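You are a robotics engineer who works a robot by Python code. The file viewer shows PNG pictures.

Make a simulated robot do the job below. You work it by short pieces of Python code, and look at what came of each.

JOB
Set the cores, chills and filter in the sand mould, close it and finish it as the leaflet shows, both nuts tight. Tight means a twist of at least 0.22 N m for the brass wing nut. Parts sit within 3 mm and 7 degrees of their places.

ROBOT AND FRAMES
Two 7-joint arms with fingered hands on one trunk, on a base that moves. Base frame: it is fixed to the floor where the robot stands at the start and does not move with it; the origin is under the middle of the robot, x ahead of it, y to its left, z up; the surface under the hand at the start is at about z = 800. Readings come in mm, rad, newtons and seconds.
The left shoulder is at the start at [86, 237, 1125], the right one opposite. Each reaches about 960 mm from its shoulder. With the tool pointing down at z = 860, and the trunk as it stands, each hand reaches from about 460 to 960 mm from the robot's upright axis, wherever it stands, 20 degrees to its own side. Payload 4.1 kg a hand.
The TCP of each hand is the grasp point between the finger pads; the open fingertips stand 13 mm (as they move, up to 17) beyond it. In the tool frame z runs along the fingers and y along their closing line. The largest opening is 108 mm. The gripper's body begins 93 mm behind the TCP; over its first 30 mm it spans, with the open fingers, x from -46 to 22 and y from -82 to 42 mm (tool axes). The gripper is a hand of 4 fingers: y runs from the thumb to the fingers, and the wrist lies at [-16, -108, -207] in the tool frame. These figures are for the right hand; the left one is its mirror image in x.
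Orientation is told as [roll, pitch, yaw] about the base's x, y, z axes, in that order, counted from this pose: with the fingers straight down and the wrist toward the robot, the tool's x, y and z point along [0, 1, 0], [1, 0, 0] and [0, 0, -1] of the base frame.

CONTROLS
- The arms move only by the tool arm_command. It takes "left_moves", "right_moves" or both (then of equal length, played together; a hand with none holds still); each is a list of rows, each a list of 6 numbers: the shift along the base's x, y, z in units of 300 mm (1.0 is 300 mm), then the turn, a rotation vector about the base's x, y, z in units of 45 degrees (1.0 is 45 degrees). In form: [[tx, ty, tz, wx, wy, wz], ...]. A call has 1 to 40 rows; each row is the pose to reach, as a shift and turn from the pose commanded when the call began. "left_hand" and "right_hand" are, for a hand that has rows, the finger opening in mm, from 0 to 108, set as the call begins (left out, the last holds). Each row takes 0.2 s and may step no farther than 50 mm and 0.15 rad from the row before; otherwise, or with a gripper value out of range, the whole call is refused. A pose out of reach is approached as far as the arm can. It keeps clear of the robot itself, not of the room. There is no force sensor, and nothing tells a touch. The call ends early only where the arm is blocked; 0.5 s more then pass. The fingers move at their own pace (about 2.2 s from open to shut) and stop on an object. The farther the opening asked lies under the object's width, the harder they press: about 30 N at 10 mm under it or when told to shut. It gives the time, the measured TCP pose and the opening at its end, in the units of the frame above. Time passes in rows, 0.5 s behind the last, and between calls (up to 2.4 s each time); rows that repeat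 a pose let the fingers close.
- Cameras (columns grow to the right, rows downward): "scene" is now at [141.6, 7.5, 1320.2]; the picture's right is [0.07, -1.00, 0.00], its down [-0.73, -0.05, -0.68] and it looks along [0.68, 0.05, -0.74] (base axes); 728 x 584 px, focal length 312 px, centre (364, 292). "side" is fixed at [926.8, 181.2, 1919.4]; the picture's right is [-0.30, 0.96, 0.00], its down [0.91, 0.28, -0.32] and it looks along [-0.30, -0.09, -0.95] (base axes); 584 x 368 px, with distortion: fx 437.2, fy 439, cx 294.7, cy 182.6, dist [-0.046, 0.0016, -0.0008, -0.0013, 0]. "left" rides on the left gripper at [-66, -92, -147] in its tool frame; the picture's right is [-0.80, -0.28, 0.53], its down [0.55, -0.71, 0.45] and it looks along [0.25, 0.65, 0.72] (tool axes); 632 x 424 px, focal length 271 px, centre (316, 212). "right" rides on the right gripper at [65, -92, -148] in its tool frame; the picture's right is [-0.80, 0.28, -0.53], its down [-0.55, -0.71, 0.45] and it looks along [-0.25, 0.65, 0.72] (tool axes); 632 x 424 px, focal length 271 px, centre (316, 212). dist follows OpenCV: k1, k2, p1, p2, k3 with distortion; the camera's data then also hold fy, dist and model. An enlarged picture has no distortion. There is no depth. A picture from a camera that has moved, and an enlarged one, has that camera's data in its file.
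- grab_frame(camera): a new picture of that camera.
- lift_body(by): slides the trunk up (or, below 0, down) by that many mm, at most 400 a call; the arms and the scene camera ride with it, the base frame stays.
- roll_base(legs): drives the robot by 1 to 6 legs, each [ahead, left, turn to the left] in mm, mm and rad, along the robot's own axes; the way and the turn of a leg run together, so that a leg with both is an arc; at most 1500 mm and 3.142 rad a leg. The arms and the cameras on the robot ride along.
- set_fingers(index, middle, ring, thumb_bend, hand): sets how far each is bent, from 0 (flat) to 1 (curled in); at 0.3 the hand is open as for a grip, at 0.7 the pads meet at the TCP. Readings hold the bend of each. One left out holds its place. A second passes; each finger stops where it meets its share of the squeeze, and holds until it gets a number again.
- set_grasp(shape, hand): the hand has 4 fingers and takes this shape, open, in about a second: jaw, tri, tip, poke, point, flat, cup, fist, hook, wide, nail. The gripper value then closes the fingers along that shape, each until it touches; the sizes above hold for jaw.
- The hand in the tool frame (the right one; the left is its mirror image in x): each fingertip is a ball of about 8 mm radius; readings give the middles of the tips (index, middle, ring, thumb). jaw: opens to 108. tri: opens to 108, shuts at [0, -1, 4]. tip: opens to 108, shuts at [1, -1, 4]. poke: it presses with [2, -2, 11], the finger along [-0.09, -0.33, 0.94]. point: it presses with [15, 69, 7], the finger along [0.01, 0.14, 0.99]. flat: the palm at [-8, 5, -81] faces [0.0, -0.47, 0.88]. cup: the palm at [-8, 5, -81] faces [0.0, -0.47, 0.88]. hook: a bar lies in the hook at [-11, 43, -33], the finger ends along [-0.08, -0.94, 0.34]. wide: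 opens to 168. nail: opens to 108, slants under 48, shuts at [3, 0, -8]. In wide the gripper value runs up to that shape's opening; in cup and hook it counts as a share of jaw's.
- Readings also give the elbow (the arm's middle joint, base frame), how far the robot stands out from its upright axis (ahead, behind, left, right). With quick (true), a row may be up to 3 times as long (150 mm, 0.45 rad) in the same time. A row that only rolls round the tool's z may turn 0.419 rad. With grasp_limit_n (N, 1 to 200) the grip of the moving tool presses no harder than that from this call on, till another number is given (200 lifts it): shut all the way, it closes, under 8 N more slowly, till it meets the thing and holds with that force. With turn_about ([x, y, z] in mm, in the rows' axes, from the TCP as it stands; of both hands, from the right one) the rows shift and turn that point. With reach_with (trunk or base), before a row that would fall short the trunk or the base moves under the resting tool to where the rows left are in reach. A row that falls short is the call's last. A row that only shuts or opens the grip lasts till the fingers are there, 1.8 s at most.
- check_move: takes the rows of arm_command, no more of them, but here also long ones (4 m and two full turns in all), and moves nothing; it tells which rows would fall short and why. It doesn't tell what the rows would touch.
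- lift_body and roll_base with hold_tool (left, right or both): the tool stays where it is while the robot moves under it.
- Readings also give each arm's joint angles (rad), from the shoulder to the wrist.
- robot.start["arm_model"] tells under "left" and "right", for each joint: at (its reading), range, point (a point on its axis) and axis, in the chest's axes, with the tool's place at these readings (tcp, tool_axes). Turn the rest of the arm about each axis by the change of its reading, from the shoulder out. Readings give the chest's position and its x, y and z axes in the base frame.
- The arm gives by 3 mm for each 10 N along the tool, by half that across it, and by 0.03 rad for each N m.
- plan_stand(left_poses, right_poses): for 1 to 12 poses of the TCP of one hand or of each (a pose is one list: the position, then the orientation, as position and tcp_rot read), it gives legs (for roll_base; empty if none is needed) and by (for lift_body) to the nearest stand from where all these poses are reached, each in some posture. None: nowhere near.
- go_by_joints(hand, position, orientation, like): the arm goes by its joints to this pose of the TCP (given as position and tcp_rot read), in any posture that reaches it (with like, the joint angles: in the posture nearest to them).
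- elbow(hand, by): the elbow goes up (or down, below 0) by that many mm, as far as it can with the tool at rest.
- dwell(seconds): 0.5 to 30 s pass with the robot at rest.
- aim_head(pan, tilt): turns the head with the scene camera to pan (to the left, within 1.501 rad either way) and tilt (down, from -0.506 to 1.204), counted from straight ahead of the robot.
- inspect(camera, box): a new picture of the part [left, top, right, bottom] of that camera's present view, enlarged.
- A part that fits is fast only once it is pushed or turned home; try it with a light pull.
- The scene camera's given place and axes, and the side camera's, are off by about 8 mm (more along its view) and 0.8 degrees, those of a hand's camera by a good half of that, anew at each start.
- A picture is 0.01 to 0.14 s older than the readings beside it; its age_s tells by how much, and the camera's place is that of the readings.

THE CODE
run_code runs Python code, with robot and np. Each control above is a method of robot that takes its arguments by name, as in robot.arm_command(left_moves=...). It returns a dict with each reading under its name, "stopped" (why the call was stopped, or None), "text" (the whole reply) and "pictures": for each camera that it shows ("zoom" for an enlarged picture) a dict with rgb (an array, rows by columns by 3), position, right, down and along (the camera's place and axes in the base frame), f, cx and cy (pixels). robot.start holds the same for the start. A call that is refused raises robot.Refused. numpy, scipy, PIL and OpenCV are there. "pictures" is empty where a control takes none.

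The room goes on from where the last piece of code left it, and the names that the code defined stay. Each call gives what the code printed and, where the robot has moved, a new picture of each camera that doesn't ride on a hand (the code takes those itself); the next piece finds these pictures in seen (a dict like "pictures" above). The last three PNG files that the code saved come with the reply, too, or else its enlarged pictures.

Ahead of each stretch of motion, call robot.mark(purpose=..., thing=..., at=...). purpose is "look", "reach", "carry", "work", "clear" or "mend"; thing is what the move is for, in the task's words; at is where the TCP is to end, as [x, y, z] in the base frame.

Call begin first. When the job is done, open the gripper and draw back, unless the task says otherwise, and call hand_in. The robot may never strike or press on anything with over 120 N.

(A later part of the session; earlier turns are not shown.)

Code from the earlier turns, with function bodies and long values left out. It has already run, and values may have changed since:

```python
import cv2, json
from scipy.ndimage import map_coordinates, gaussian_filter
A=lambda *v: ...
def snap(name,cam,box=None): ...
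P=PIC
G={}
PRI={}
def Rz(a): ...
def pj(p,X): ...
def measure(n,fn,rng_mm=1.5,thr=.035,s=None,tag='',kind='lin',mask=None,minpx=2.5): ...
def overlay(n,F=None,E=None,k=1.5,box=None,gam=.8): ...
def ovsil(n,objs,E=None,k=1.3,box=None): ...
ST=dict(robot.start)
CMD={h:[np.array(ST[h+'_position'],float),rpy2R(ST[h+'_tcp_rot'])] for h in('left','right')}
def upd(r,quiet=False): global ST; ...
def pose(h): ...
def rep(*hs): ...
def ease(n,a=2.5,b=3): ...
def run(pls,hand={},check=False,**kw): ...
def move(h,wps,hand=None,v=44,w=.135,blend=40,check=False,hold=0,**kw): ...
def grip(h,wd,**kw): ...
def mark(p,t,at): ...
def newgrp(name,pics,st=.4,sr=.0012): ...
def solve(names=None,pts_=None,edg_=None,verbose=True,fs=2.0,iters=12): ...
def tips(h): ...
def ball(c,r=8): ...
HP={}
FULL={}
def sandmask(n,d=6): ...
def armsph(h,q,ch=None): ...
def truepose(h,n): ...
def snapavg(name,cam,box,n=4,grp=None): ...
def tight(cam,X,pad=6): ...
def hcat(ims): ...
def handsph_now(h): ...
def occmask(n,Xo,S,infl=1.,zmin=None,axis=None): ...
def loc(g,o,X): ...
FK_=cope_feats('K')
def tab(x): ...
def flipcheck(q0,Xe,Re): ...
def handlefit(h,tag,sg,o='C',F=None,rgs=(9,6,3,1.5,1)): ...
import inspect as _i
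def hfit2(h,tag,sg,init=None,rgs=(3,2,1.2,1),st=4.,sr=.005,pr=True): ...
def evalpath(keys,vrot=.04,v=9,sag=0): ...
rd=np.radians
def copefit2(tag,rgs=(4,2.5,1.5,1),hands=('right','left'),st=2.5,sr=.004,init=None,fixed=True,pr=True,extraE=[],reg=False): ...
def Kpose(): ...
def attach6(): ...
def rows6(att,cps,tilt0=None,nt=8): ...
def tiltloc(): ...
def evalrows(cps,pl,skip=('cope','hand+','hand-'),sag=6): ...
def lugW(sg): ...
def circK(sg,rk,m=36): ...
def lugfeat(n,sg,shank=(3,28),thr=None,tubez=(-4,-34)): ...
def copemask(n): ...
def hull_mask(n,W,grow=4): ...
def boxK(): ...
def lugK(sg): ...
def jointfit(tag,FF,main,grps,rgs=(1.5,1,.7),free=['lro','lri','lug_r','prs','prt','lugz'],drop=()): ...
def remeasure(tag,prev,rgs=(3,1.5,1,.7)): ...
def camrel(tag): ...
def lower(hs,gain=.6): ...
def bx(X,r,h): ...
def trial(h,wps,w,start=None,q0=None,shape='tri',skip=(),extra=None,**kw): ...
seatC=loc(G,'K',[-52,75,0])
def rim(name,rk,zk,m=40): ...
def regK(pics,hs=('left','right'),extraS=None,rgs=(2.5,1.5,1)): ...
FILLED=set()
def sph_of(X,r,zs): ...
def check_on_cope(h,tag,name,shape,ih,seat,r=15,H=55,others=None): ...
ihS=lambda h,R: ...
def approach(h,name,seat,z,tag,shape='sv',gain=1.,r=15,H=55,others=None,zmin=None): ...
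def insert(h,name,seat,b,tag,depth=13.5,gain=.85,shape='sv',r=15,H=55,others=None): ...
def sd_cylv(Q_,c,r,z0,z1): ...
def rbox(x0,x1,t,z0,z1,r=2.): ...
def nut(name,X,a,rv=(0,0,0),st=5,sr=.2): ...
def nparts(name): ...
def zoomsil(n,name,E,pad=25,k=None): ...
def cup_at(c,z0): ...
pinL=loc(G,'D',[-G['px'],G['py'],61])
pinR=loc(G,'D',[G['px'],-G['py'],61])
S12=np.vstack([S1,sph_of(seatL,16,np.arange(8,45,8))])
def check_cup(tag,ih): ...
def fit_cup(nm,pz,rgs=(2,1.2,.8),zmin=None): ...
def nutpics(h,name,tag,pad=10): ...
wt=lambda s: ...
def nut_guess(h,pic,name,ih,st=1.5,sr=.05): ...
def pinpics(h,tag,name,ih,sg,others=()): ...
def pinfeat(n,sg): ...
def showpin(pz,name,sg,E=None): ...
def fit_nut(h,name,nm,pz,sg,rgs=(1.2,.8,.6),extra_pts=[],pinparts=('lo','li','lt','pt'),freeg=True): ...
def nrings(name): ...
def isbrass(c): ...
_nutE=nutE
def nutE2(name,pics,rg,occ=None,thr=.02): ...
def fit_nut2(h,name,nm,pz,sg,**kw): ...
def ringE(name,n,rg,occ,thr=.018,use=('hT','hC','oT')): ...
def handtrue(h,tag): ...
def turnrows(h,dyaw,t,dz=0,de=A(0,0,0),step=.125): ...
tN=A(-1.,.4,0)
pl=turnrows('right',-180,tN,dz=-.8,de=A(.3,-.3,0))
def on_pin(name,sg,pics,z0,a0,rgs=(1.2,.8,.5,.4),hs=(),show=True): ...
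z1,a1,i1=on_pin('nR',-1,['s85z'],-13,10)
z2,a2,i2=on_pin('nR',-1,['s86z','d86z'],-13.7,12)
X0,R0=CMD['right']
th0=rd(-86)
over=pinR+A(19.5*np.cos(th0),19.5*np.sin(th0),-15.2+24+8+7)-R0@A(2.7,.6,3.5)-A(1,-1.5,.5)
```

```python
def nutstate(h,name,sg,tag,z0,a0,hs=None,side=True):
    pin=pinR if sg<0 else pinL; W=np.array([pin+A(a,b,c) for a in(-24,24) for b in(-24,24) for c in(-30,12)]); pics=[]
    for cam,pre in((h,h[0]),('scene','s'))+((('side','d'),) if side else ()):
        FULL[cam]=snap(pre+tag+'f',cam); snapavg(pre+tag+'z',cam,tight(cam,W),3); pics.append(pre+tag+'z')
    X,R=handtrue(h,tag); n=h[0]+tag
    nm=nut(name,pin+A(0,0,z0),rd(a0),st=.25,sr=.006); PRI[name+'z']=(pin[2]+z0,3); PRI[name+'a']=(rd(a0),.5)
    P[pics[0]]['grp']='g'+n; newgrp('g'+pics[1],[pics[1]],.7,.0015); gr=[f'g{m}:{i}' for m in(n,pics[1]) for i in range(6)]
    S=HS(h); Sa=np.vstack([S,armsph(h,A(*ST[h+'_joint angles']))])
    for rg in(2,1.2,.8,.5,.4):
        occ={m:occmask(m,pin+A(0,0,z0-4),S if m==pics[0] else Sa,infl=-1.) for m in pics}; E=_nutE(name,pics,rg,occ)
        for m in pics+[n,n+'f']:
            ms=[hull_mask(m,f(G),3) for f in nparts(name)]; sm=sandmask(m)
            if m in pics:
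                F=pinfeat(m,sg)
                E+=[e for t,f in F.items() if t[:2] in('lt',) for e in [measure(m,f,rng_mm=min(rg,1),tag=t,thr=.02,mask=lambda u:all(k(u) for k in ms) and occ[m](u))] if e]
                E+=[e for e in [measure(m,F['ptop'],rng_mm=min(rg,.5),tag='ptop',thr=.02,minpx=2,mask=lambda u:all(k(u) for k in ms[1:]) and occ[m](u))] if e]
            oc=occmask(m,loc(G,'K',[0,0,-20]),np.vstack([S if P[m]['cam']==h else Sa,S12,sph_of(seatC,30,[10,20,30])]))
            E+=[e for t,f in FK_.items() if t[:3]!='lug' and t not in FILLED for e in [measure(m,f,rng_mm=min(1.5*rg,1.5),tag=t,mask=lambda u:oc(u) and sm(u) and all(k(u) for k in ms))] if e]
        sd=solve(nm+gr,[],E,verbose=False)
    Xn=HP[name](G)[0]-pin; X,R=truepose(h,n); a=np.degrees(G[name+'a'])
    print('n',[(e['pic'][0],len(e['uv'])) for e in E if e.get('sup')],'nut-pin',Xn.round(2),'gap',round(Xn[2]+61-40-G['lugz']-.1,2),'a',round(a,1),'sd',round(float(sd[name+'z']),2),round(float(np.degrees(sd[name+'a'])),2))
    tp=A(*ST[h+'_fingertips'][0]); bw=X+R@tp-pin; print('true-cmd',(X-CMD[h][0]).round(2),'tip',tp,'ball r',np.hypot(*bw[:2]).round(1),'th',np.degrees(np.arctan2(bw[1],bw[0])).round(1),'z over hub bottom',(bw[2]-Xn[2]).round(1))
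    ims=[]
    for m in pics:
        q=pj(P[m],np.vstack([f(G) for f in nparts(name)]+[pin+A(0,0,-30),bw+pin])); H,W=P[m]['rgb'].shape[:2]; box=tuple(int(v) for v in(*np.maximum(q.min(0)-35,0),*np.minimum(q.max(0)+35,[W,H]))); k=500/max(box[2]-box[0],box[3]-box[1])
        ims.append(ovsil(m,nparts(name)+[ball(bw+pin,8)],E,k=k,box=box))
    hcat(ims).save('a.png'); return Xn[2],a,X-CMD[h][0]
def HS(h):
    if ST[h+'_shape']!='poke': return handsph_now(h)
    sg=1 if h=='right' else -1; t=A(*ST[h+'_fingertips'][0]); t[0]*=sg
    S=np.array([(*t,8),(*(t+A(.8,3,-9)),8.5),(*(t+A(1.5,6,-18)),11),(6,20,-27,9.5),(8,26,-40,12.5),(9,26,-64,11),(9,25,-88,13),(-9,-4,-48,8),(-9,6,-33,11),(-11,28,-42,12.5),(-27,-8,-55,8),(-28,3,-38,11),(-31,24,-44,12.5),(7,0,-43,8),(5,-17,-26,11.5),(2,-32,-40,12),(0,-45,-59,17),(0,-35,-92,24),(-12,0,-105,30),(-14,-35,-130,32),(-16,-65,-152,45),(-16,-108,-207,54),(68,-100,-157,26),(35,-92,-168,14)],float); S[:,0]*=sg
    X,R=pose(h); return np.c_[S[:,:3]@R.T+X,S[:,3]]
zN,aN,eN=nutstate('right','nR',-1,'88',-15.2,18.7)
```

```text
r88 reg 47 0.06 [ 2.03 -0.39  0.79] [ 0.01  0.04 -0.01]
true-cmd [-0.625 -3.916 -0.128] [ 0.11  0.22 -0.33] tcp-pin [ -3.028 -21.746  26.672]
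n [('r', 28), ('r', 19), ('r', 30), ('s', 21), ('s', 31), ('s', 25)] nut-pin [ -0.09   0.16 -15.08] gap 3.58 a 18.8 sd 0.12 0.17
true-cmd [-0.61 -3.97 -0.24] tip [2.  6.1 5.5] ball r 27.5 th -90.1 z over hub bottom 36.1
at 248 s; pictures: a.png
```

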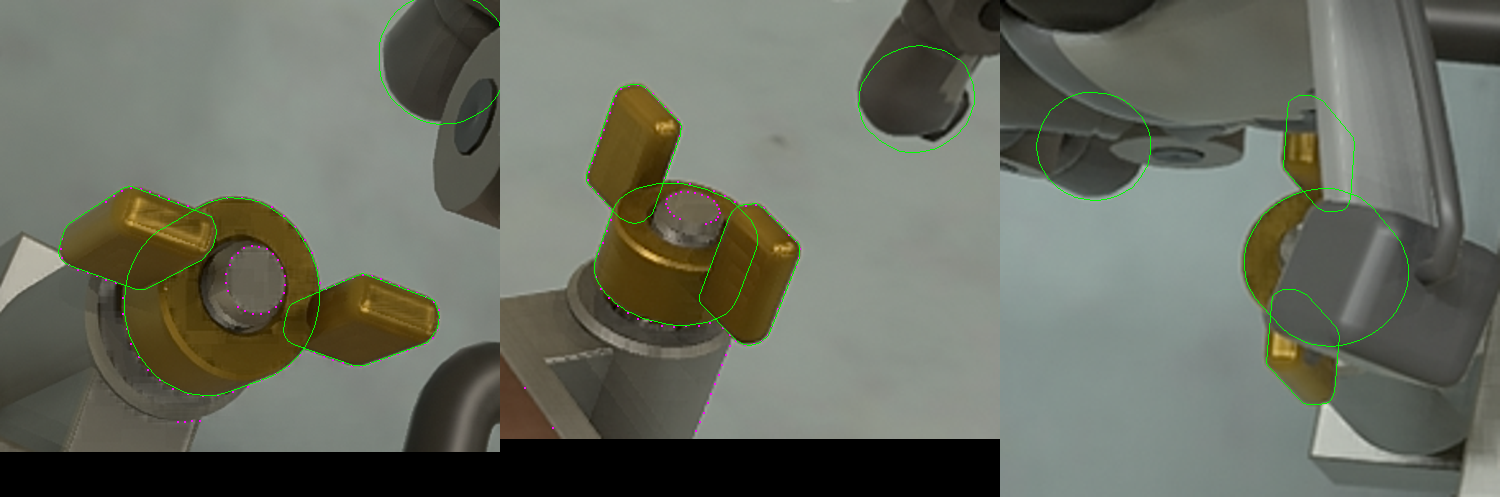

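```python
def crank(h,pin,ths,rs,zs,e,tip=None):
    R=CMD[h][1]; tp=A(*ST[h+'_fingertips'][0]) if tip is None else tip
    return [(pin+A(r*np.cos(rd(t)),r*np.sin(rd(t)),z)-R@tp-e,R) for t,r,z in zip(ths,np.broadcast_to(rs,len(ths)),np.broadcast_to(zs,len(ths)))]
eR=A(.3,-2.7,.3); tipR=A(2,6.1,5.5); zb=zN+16.5
dn=crank('right',pinR,[-90,-90,-90,-92],[24,21,20,20],[zb+15,zb+9,zb+4,zb+1],eR,tipR)
start=-92; total=(start-(aN-180+33))+540; m=int(np.ceil(total/24))+1; u=ease(m,1.6,1.6); ths=start-total*u
print(total,m,np.diff(np.r_[start,ths]).round())
pl=dn+crank('right',pinR,ths,20.,zb-2.25*u,eR,tipR); TH=ths[-1]
run({'right':pl}); rep('right')
zN,aN,eN=nutstate('right','nR',-1,'89',zN-2.25,aN)
```

```text
576.2441483241709 26 [-12. -23. -23. -23. -23. -23. -23. -23. -23. -23. -23. -23. -23. -23. -23. -23. -23. -23. -23. -23. -23. -23. -23. -23. -23.  -9.]
t=254.3 right pos [ 701.8 -208.9  939.8] rpy° [ -0.17   0.11 -79.87] err [ 1.944 -1.615  0.744] [0.08 0.19 0.13] w 0.0 
   q [1.517, 0.735, -1.59, 1.562, 1.248, -1.765, 2.468] tips [[3.5, -4.3, 1.7], [-8.7, -4.1, -51.0], [-27.1, -8.8, -59.4], [6.0, -3.1, -44.3]] chest [-2.9, 53.2, 1185.2]
r89 reg 59 0.16 [ 1.62 -0.08 -0.37] [ 0.03  0.01 -0.05]
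true-cmd [ 0.863 -2.178  1.978] [0.06 0.22 0.17] tcp-pin [ 9.914 21.89   6.344]
Traceback (most recent call last):
  File "code143", line 7, in nutE
    ms=[hull_mask(n,g_(G),.6*ppm) for j,g_ in enumerate(ps) if j!=i]; cen=pj(P[n],f(G)).mean(0)
                                                                                  ~^^^
  File "code22", line 9, in f
    X,R,_=HP[name](g); return (SH[shape](g)-A(0,0,zc))@R.T+X
                               ~~~~~~~~~^^^
  File "code142", line 8, in <lambda>
    SH['hub']=lambda g:revolve([(g['nr']-1,0),(g['nr'],1),(g['nr'],g['nh']-1),(g['nr']-1,g['nh'])])
                       ~~~~~~~^^^^^^^^^^^^^^^^^^^^^^^^^^^^^^^^^^^^^^^^^^^^^^^^^^^^^^^^^^^^^^^^^^^^^
  File "code14", line 36, in revolve
    def revolve(prof): return np.vstack([np.stack([r*np.cos(TH),r*np.sin(TH),np.full(len(TH),z)],1) for r,z in prof])
                                                                                     ~~~^^^^
TypeError: object of type 'numpy.float64' has no len()
at 254 s; pictures: scene, side, 1182_zoom.png, 1185_zoom.png, 1186_zoom.png
```

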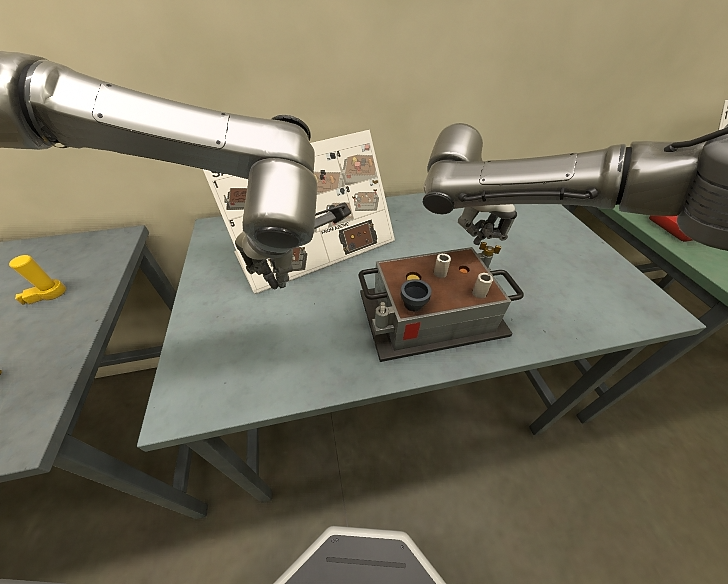

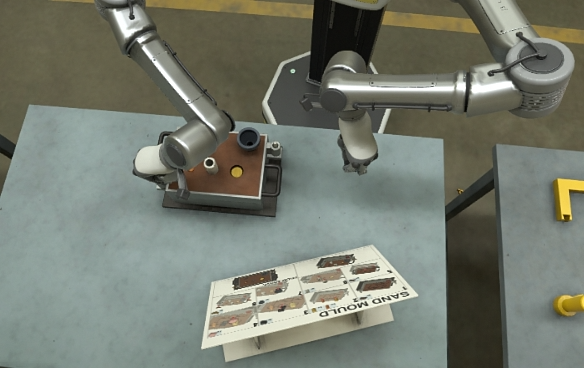

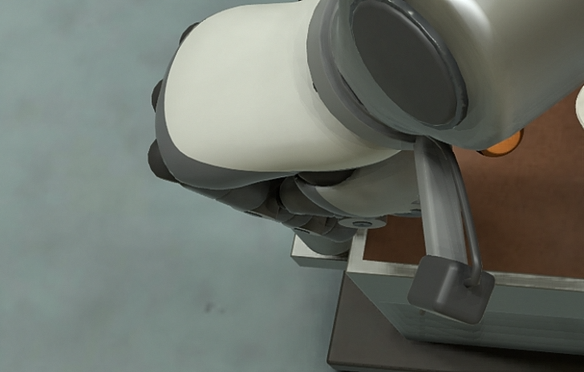

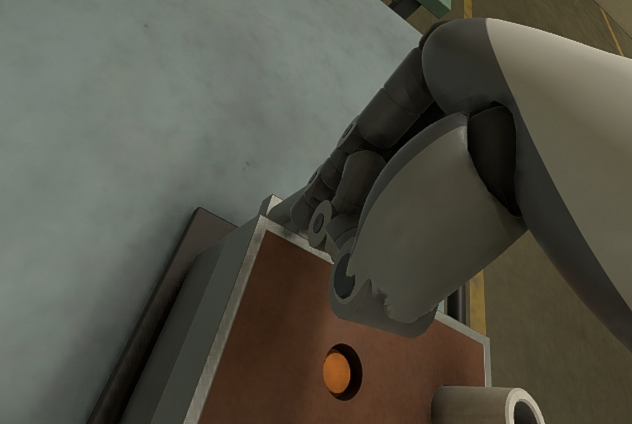

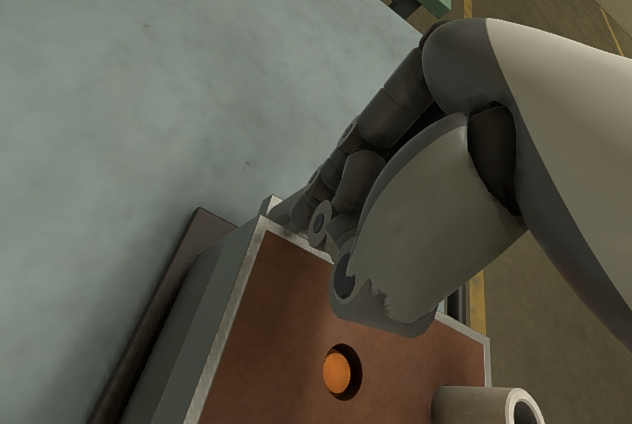

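```python
THC=float(TH); TH=np.linspace(0,2*np.pi,48,endpoint=False)
hcat([overlay('s89z',[tips('right')],k=3,box=(230,150,500,400)),overlay('r89z',[tips('right')],k=1.2)]).save('b.png'); print(ST['right_bend'],THC)
```

```text
[0.72, 0.93, 0.95, 1.0] -668.2441483241709
at 254 s; pictures: b.png
```

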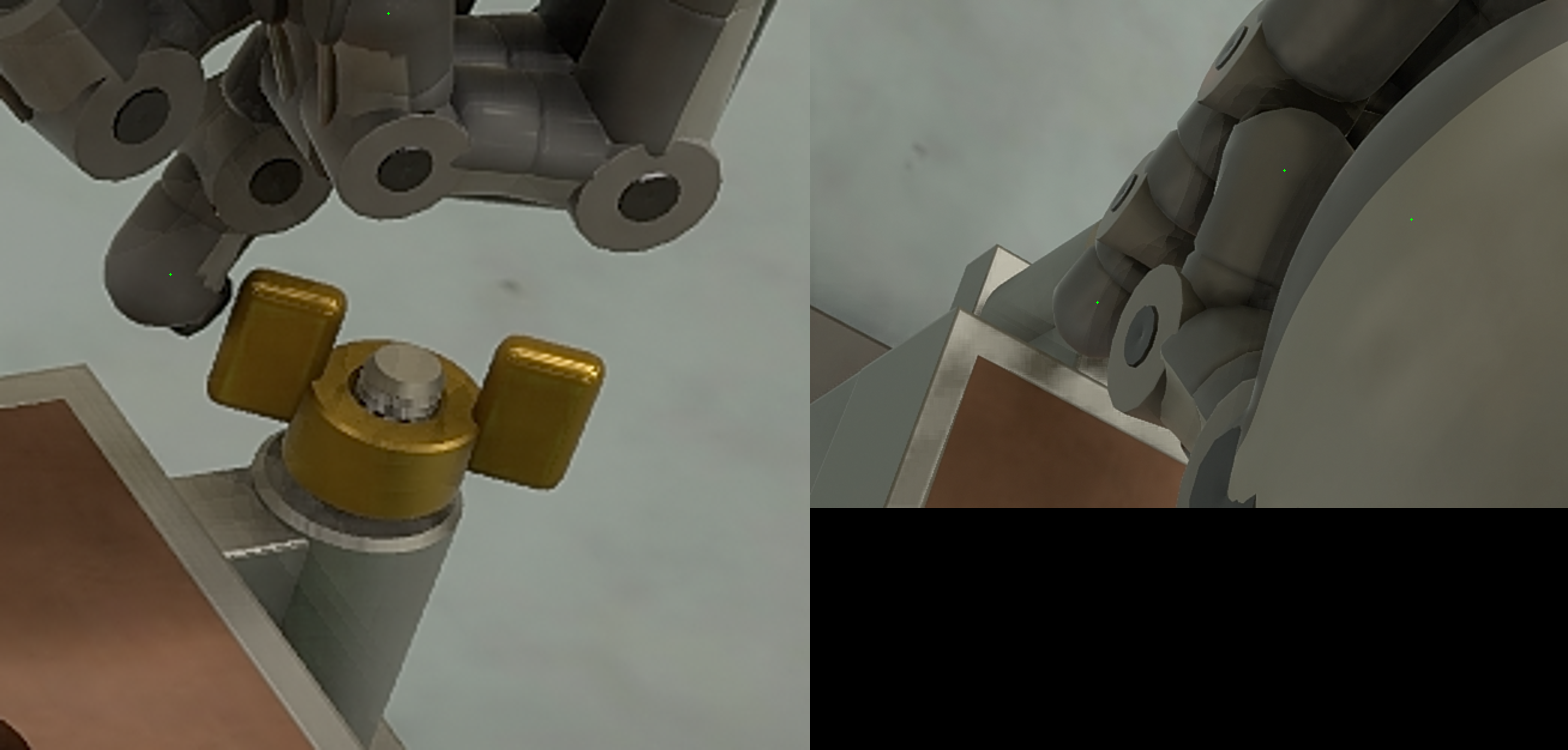

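```python
zN,aN,eN=nutstate('right','nR',-1,'90',-16,60)
```

```text
r90 reg 59 0.17 [ 1.62 -0.08 -0.37] [ 0.03  0.01 -0.05]
true-cmd [ 0.864 -2.177  1.978] [0.06 0.22 0.17] tcp-pin [ 9.915 21.891  6.344]
n [('s', 20), ('s', 30), ('s', 31)] nut-pin [  0.01   0.13 -16.6 ] gap 2.06 a 64.8 sd 0.22 0.52
true-cmd [ 0.84 -2.18  1.93] tip [ 3.5 -4.3  1.7] ball r 29.5 th 64.8 z over hub bottom 21.2
at 254 s; pictures: a.png
```

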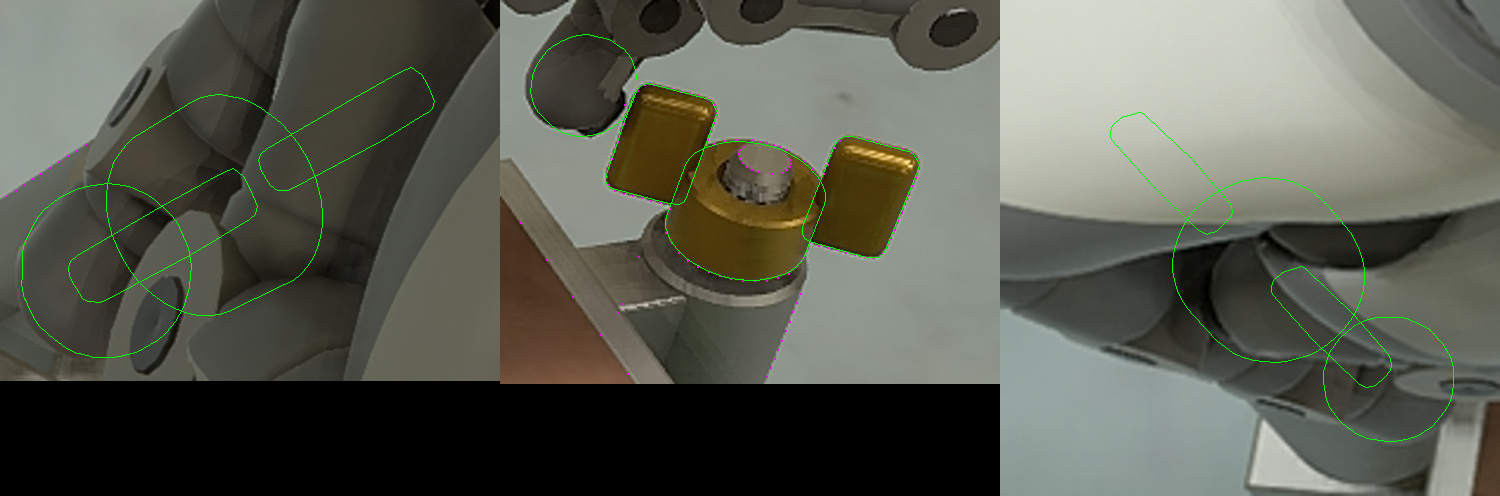

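```python
tipR=A(3.3,-4.,1.9); eR=A(.7,-2.4,1.); zN=-16.45; zb=zN+16
ent=crank('right',pinR,[55,38,16,-8,-32,-56],[30,29,25,21.5,20,20],[zb+4,zb+3,zb+2,zb+1,zb,zb],eR,tipR)
end=(aN-180+33)-400; ths=np.arange(-56-23,end+8,-23.); ths=np.r_[ths,end]; print(ths)
run({'right':ent+crank('right',pinR,ths,20.,zb+1.5*(ths+80)/360,eR,tipR)}); rep('right'); THC=end
zN,aN,eN=nutstate('right','nR',-1,'91',zN-1.67,aN-400+360)
```

```text
[ -79.    -102.    -125.    -148.    -171.    -194.    -217.    -240.    -263.    -286.    -309.    -332.    -355.    -378.    -401.    -424.    -447.
 -470.    -482.213]
t=259.9 right pos [ 676.6 -252.6  931.8] rpy° [ -0.06   0.11 -79.98] err [-0.288 -2.214 -1.664] [0.1  0.08 0.02] w 0.0 
   q [1.484, 0.859, -1.597, 1.693, 1.216, -1.747, 2.484] tips [[2.4, 4.6, 3.5], [-8.7, -4.1, -51.0], [-27.1, -8.8, -59.4], [6.0, -3.1, -44.3]] chest [-3.0, 52.8, 1182.5]
r91 reg 50 0.05 [ 0.96 -0.57  0.5 ] [0.01 0.02 0.01]
true-cmd [-0.714 -3.337 -1.222] [0.08 0.08 0.  ] tcp-pin [-14.63  -22.371  -2.448]
n [('r', 22), ('s', 12), ('s', 13), ('s', 4), ('d', 8)] nut-pin [ -0.25  -0.09 -19.3 ] gap -0.64 a 58.1 sd 0.18 1.61
true-cmd [-0.73 -3.44 -1.81] tip [2.4 4.6 3.5] ball r 29.0 th -113.4 z over hub bottom 12.8
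at 260 s; pictures: scene, side, a.png
```

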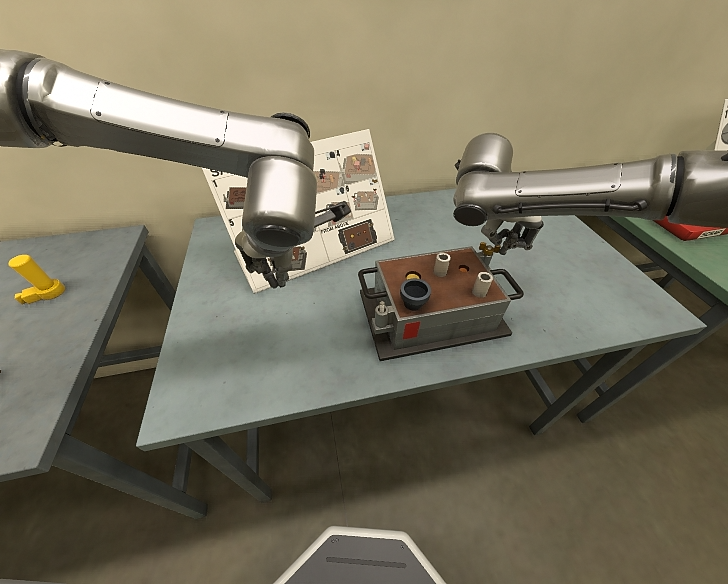

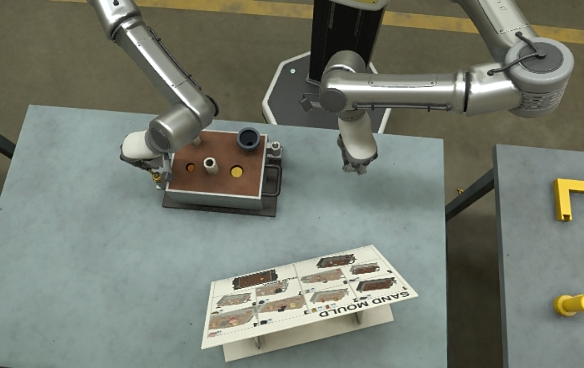

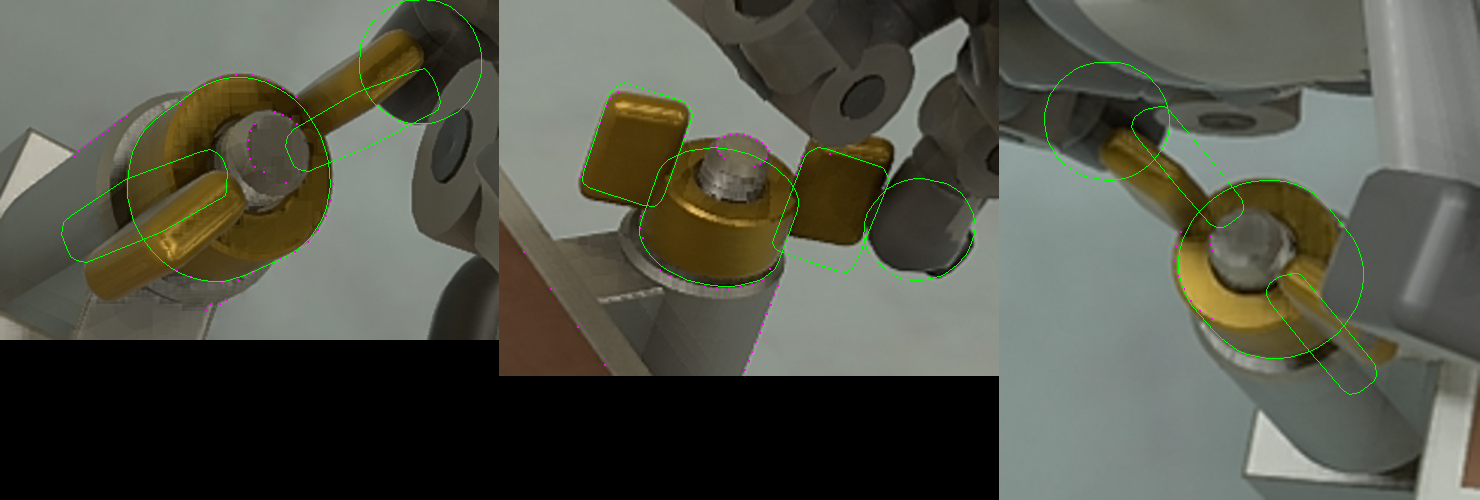

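```python
zN,aN,eN=nutstate('right','nR',-1,'92',-17.9,73); print(ST['right_bend'])
```

```text
r92 reg 50 0.05 [ 0.96 -0.56  0.51] [0.01 0.02 0.01]
true-cmd [-0.716 -3.34  -1.229] [0.08 0.08 0.  ] tcp-pin [-14.633 -22.373  -2.455]
n [('r', 25), ('r', 12), ('r', 18), ('s', 16), ('s', 31), ('s', 18), ('d', 10), ('d', 8)] nut-pin [ -0.03   0.13 -17.94] gap 0.72 a 73.1 sd 0.11 0.21
true-cmd [-0.7  -3.36 -1.36] tip [2.4 4.6 3.5] ball r 28.9 th -113.4 z over hub bottom 11.8
[0.7, 0.93, 0.95, 1.0]
at 260 s; pictures: a.png
```

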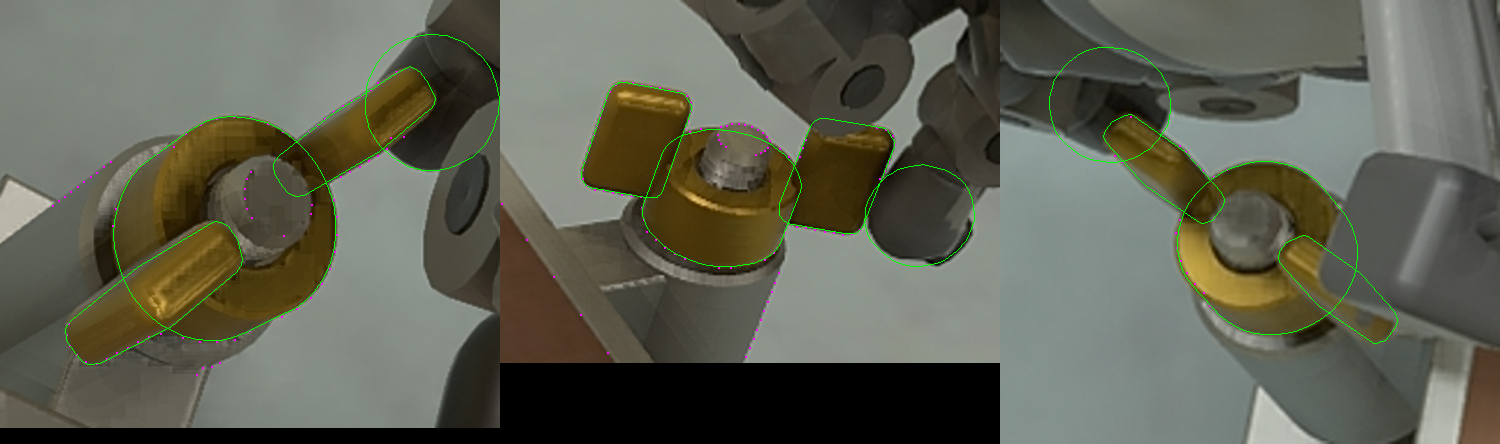

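```python
eR=A(.2,-2.7,-.2); zb=zN+16.5
ent=crank('right',pinR,[-135,-157,-180,-203,-226],[21,20,19,18.5,18],[zb-2,zb-.5,zb,zb,zb],eR,tipR)
end=(aN-360+36)-165; ths=np.r_[np.arange(-226-21,end+14,-21.),end+7,end]; print(ths)
run({'right':ent+crank('right',pinR,ths,17.5,zb+1.5*(ths+250)/360,eR,tipR)},grasp_limit_n=200); rep('right'); THC=end
zN,aN,eN=nutstate('right','nR',-1,'93',zN-.65,aN-160+180); print(ST['right_bend'])
```

```text
[-247.    -268.    -289.    -310.    -331.    -352.    -373.    -394.    -408.862 -415.862]
t=263.4 right pos [ 698.9 -248.2  934.1] rpy° [ -0.06   0.11 -79.98] err [ 1.03  -0.551 -0.555] [0.1  0.08 0.02] w 0.0 
   q [1.487, 0.81, -1.593, 1.593, 1.213, -1.733, 2.433] tips [[1.8, 0.5, 3.0], [-8.7, -4.1, -51.0], [-27.1, -8.8, -59.4], [6.0, -3.1, -44.3]] chest [-2.7, 53.3, 1184.4]
r93 reg 40 0.08 [1.26 0.02 0.28] [ 0.    0.02 -0.02]
true-cmd [ 0.018 -1.294 -0.052] [0.09 0.1  0.02] tcp-pin [  7.084 -17.591  -0.086]
n [('r', 15), ('r', 23), ('s', 7), ('s', 27), ('s', 27)] nut-pin [  0.06   0.15 -18.61] gap 0.05 a 91.7 sd 0.13 0.31
true-cmd [ 0.05 -1.26  0.16] tip [1.8 0.5 3. ] ball r 19.9 th -63.2 z over hub bottom 15.7
[0.71, 0.93, 0.95, 1.0]
at 263 s; pictures: scene, side, a.png
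```

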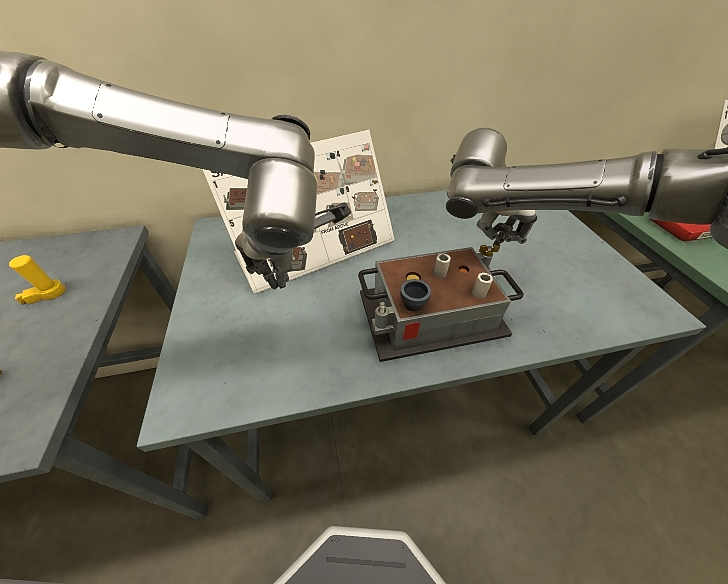

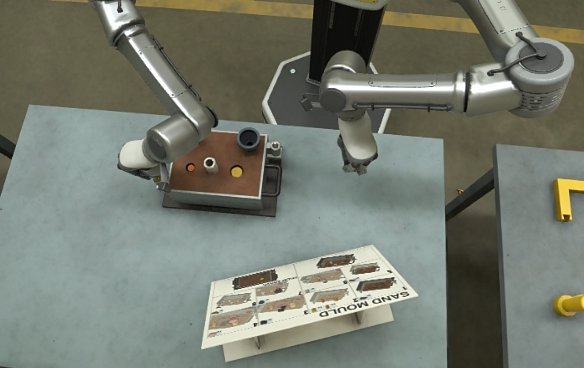

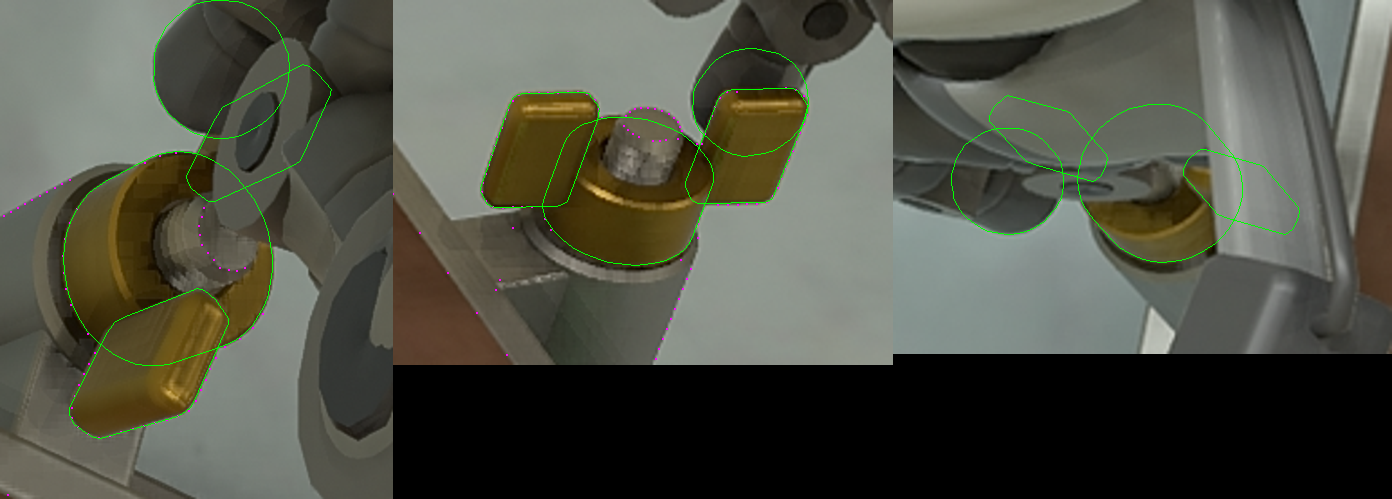

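```python
HIST=[(THC,aN,zN,eN.copy(),list(ST['right_fingertips'][0]))]
def push(h,name,sg,dth,tag,r=17.5,exp=None,zb=None):
    global THC,zN,aN,eN
    pin=pinR if sg<0 else pinL; n=max(2,int(np.ceil(abs(dth)/9))); ths=THC-dth*np.arange(1,n+1)/n
    run({h:crank(h,pin,ths,r,ZB if zb is None else zb,ECR,TIPC)}); THC=ths[-1]
    zN,aN,eN=nutstate(h,name,sg,tag,zN,aN-(dth*.6 if exp is None else exp)); HIST.append((THC,aN,zN,eN.copy(),list(ST[h+'_fingertips'][0])))
    for t,a,z,e,tp in HIST: print(round(t,1),round(a,1),round(z,2),e.round(1),tp)
    rep(h)
ZB=zb+1.5*(THC+250)/360; ECR=eR; TIPC=tipR
push('right','nR',-1,25,'94',exp=20)
```

```text
r94 reg 40 0.08 [1.47 0.2  0.33] [ 0.01  0.01 -0.04]
true-cmd [-0.808 -2.139  1.257] [0.09 0.11 0.05] tcp-pin [ -0.784 -21.229   1.223]
n [('r', 24), ('r', 12), ('s', 14), ('s', 31), ('s', 26), ('d', 3)] nut-pin [ -0.08   0.11 -18.73] gap -0.07 a 71.0 sd 0.12 0.33
true-cmd [-0.7  -2.07  1.48] tip [1.8 5.4 4.7] ball r 26.2 th -85.6 z over hub bottom 15.5
-415.9 91.7 -18.61 [ 0.  -1.3  0.2] [1.8, 0.5, 3.0]
-440.9 71.0 -18.73 [-0.7 -2.1  1.5] [1.8, 5.4, 4.7]
t=264.4 right pos [ 691.3 -251.8  935.4] rpy° [ -0.06   0.11 -79.98] err [ 0.472 -1.358  0.745] [0.1  0.08 0.02] w 0.0 
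   q [1.485, 0.831, -1.59, 1.628, 1.213, -1.742, 2.447] tips [[1.8, 5.4, 4.7], [-8.7, -4.1, -51.0], [-27.1, -8.8, -59.4], [6.0, -3.1, -44.3]] chest [-3.1, 53.1, 1184.4]
at 264 s; pictures: scene, side, a.png
```

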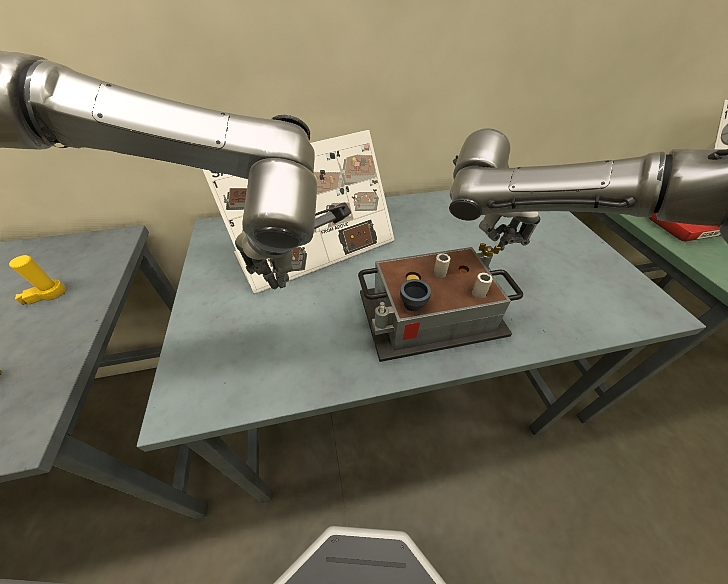

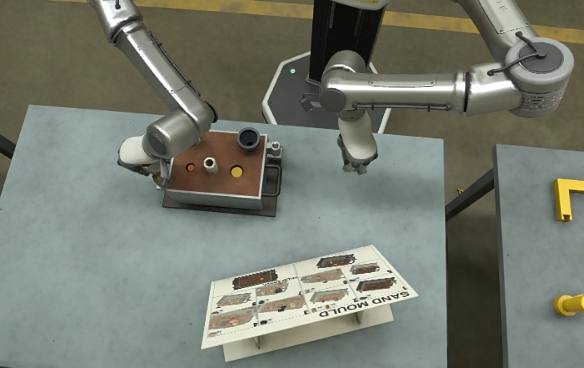

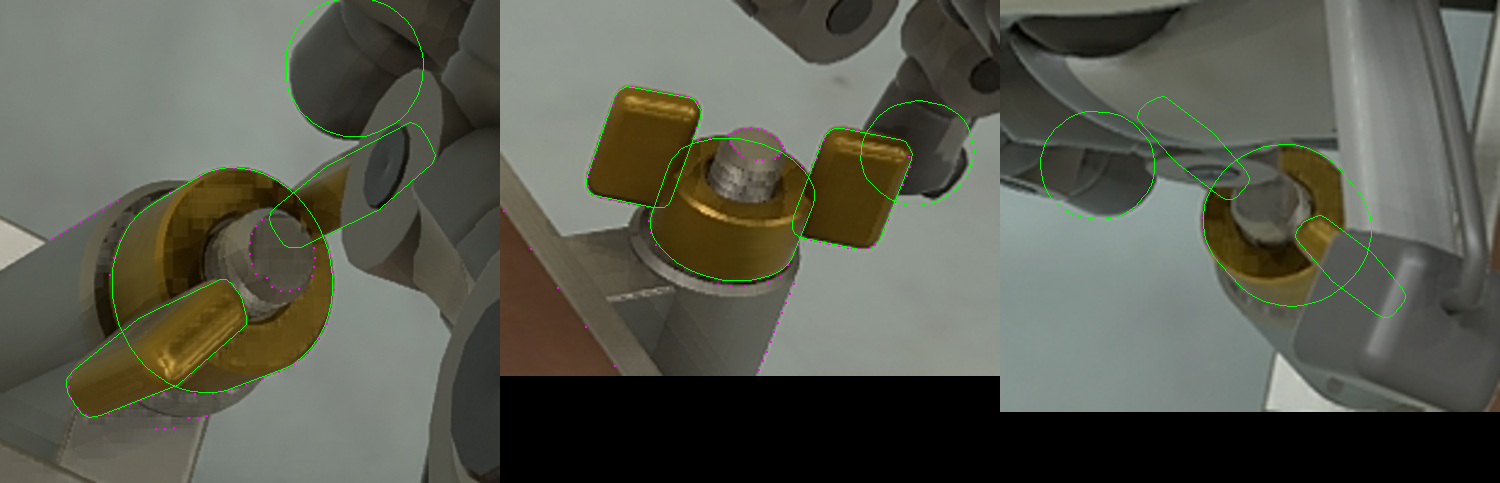

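```python
TIPC=A(2.5,.5,3.3); ECR=A(0,-2.,.4); ZB=zN+16
run({'right':crank('right',pinR,[-68,-70,-80,-95,-110,-124,-134],[19,17,16.5,16.5,16.5,16.5,16.5],ZB,ECR,TIPC)}); THC=-134
zN,aN,eN=nutstate('right','nR',-1,'95',zN-.2,aN-55); HIST=[(THC,aN,zN,eN.copy(),list(ST['right_fingertips'][0]))]; rep('right')
```

```text
r95 reg 55 0.11 [ 1.84 -0.5  -0.56] [ 0.02  0.04 -0.02]
true-cmd [-0.892 -2.616  2.443] [0.07 0.1  0.02] tcp-pin [-14.903 -12.427   2.608]
n [('r', 24), ('r', 15), ('r', 7), ('s', 13), ('s', 22), ('s', 16), ('d', 14), ('d', 9)] nut-pin [ -0.18   0.12 -19.03] gap -0.37 a 26.5 sd 0.13 0.24
true-cmd [-0.92 -2.64  2.42] tip [1.6 3.7 4.5] ball r 20.3 th -128.8 z over hub bottom 17.1
t=266.4 right pos [ 676.9 -243.   935.6] rpy° [ -0.06   0.11 -79.98] err [ 0.107 -1.837  0.745] [0.1  0.08 0.02] w 0.0 
   q [1.478, 0.84, -1.58, 1.686, 1.216, -1.766, 2.491] tips [[1.6, 3.7, 4.5], [-8.7, -4.1, -51.0], [-27.1, -8.8, -59.4], [6.0, -3.1, -44.3]] chest [-3.0, 53.0, 1184.4]
at 266 s; pictures: scene, side, a.png
```

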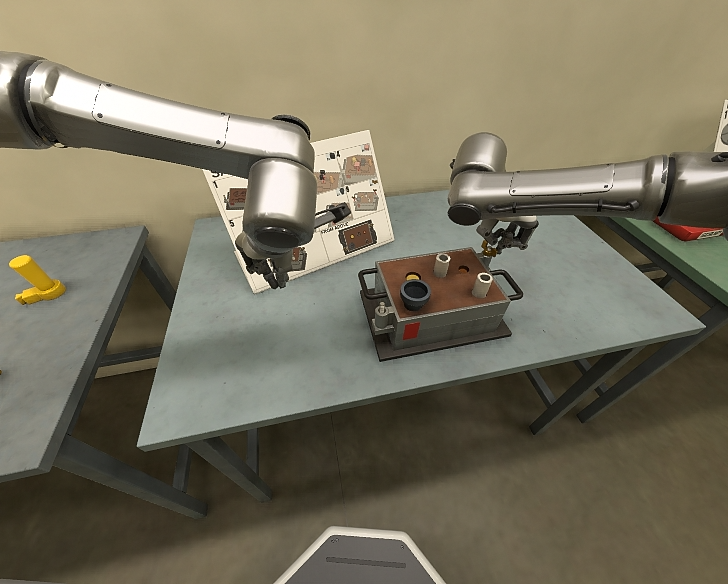

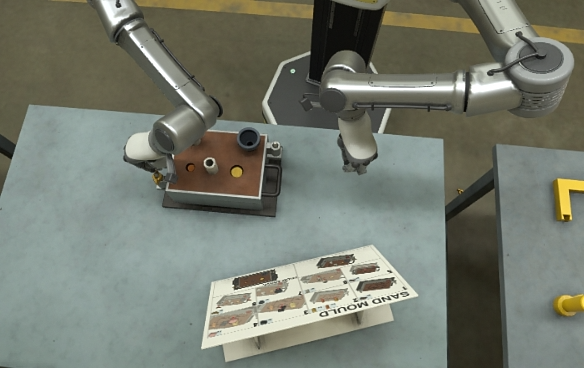

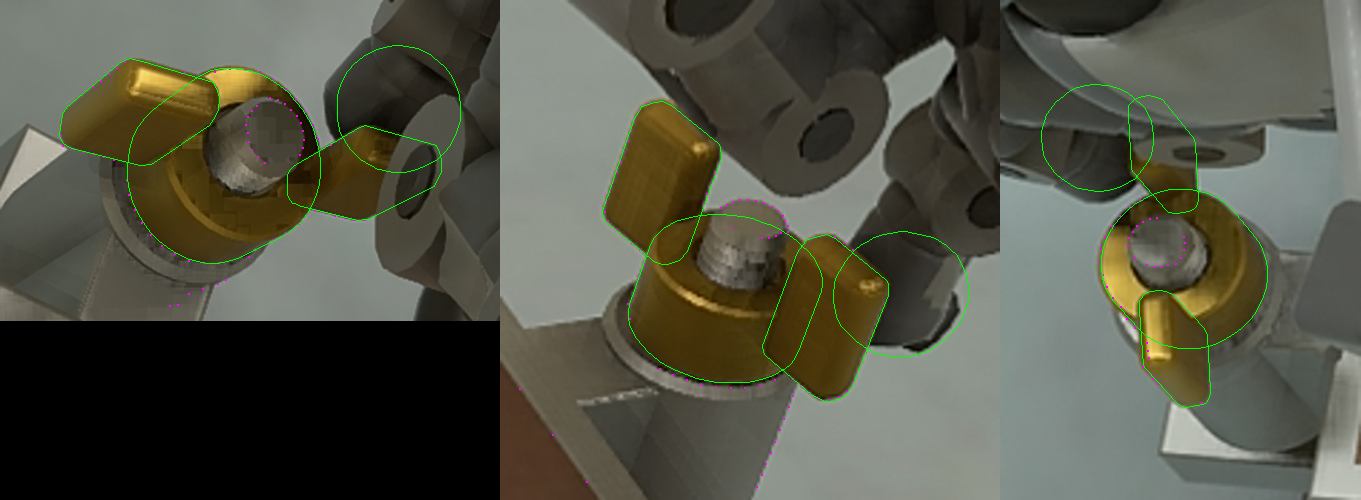

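```python
push('right','nR',-1,25,'96',r=16.5,exp=12)
```

```text
r96 reg 59 0.23 [0.97 0.2  0.66] [ 0.04  0.03 -0.01]
true-cmd [ 0.122 -5.366 -1.998] [-0.09  0.24 -0.14] tcp-pin [-17.831  -9.221  -1.833]
n [('r', 18), ('r', 9), ('s', 15), ('s', 4), ('d', 15)] nut-pin [ -0.1   -0.07 -19.92] gap -1.26 a 6.2 sd 0.17 0.83
true-cmd [-0.04 -5.41 -1.93] tip [1.9 1.3 3.7] ball r 18.9 th -147.3 z over hub bottom 14.4
-134 26.5 -19.03 [-0.9 -2.6  2.4] [1.6, 3.7, 4.5]
-159.0 6.2 -19.92 [-0.  -5.4 -1.9] [1.9, 1.3, 3.7]
t=267.4 right pos [ 673.9 -239.7  932.8] rpy° [ -0.23   0.   -80.16] err [ 1.049 -4.493 -2.055] [-0.04  0.23 -0.16] w 0.0 
   q [1.496, 0.84, -1.599, 1.702, 1.234, -1.761, 2.51] tips [[1.9, 1.3, 3.7], [-8.7, -4.1, -51.0], [-27.1, -8.8, -59.4], [6.0, -3.1, -44.3]] chest [-2.2, 52.1, 1182.5]
at 267 s; pictures: scene, side, a.png
```

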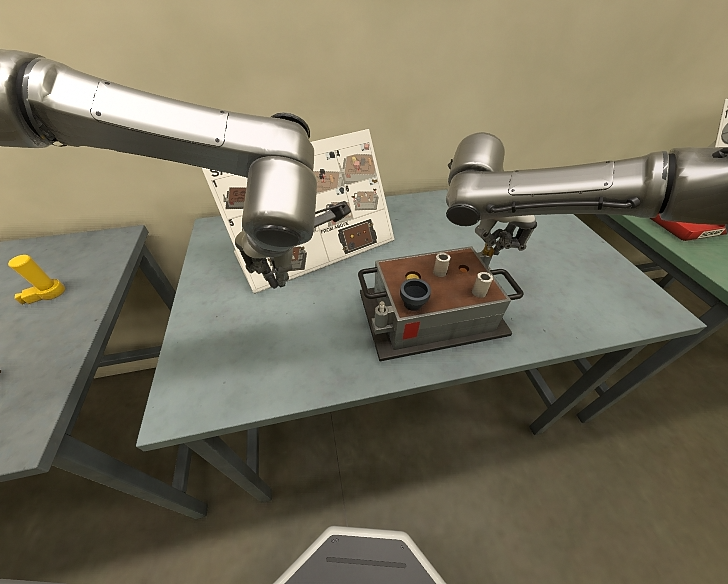

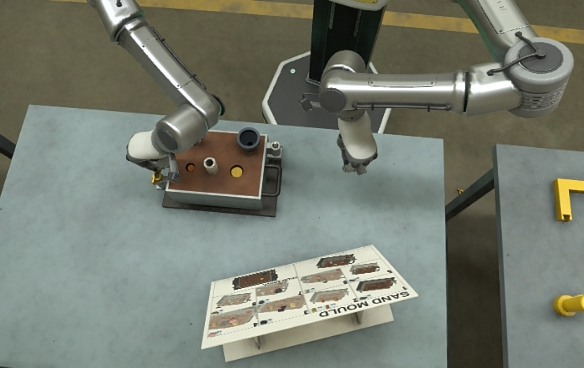

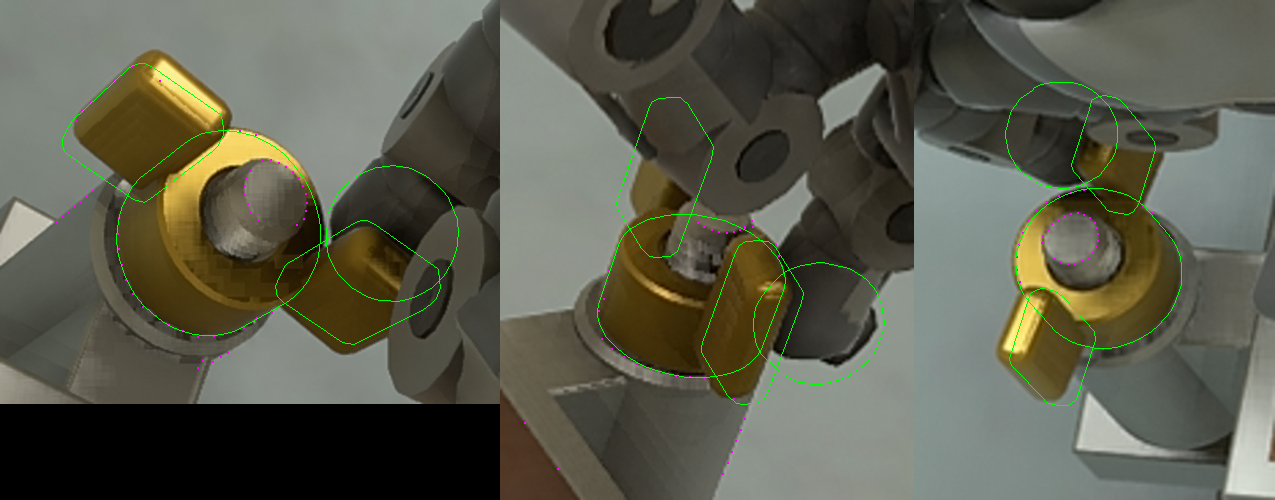

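```python
def brassimg(n):
    c=gaussian_filter(P[n]['rgb'].astype(float),(1,1,0)); r,g_,b=c[...,0],c[...,1],c[...,2]
    return (r-b>.5*r+2)&(g_>.55*r)&((r-b>.66*r)|(g_>.72*r))
def coarse(name,pin,pics,z0,a0,span=90):
    best=None; B={n:brassimg(n) for n in pics}
    for a in np.arange(a0-span,a0+span,2.):
        nut(name,pin+A(0,0,z0),rd(a)); s=0
        for n in pics:
            m=np.zeros(B[n].shape,np.uint8)
            for f in nparts(name): cv2.fillConvexPoly(m,cv2.convexHull(pj(P[n],f(G)).astype(np.float32)).astype(np.int32),1)
            s+=(B[n]&(m>0)).sum()/max(1,m.sum())*1.0 if False else (B[n]&(m>0)).sum()/max(200,B[n].sum())
        if best is None or s>best[0]: best=(s,a)
    return best[1]
_src=_i.getsource(nutstate).replace("    nm=nut(name,pin+A(0,0,z0),rd(a0),st=.25","    P[pics[0]]['grp']='g'+n; a0=coarse(name,pin,pics,z0,a0)\n    nm=nut(name,pin+A(0,0,z0),rd(a0),st=.25").replace("for rg in(2,1.2,.8,.5,.4)","for rg in(1.5,1.1,.8,.5,.4)")
exec(_src); NUTSRC=_src
zN,aN,eN=nutstate('right','nR',-1,'97',-19.1,0); HIST[-1]=(THC,aN,zN,eN.copy(),list(ST['right_fingertips'][0]))
```

```text
r97 reg 59 0.22 [0.96 0.2  0.67] [ 0.04  0.03 -0.01]
true-cmd [ 0.121 -5.371 -2.008] [-0.09  0.24 -0.14] tcp-pin [-17.832  -9.226  -1.843]
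n [('r', 20), ('r', 26), ('r', 10), ('s', 15), ('s', 6), ('s', 10), ('d', 17), ('d', 17), ('d', 4)] nut-pin [ -0.1    0.03 -19.39] gap -0.73 a 1.3 sd 0.16 0.2
true-cmd [ 0.01 -5.42 -1.96] tip [1.9 1.3 3.7] ball r 18.9 th -147.2 z over hub bottom 13.9
at 267 s; pictures: a.png
```

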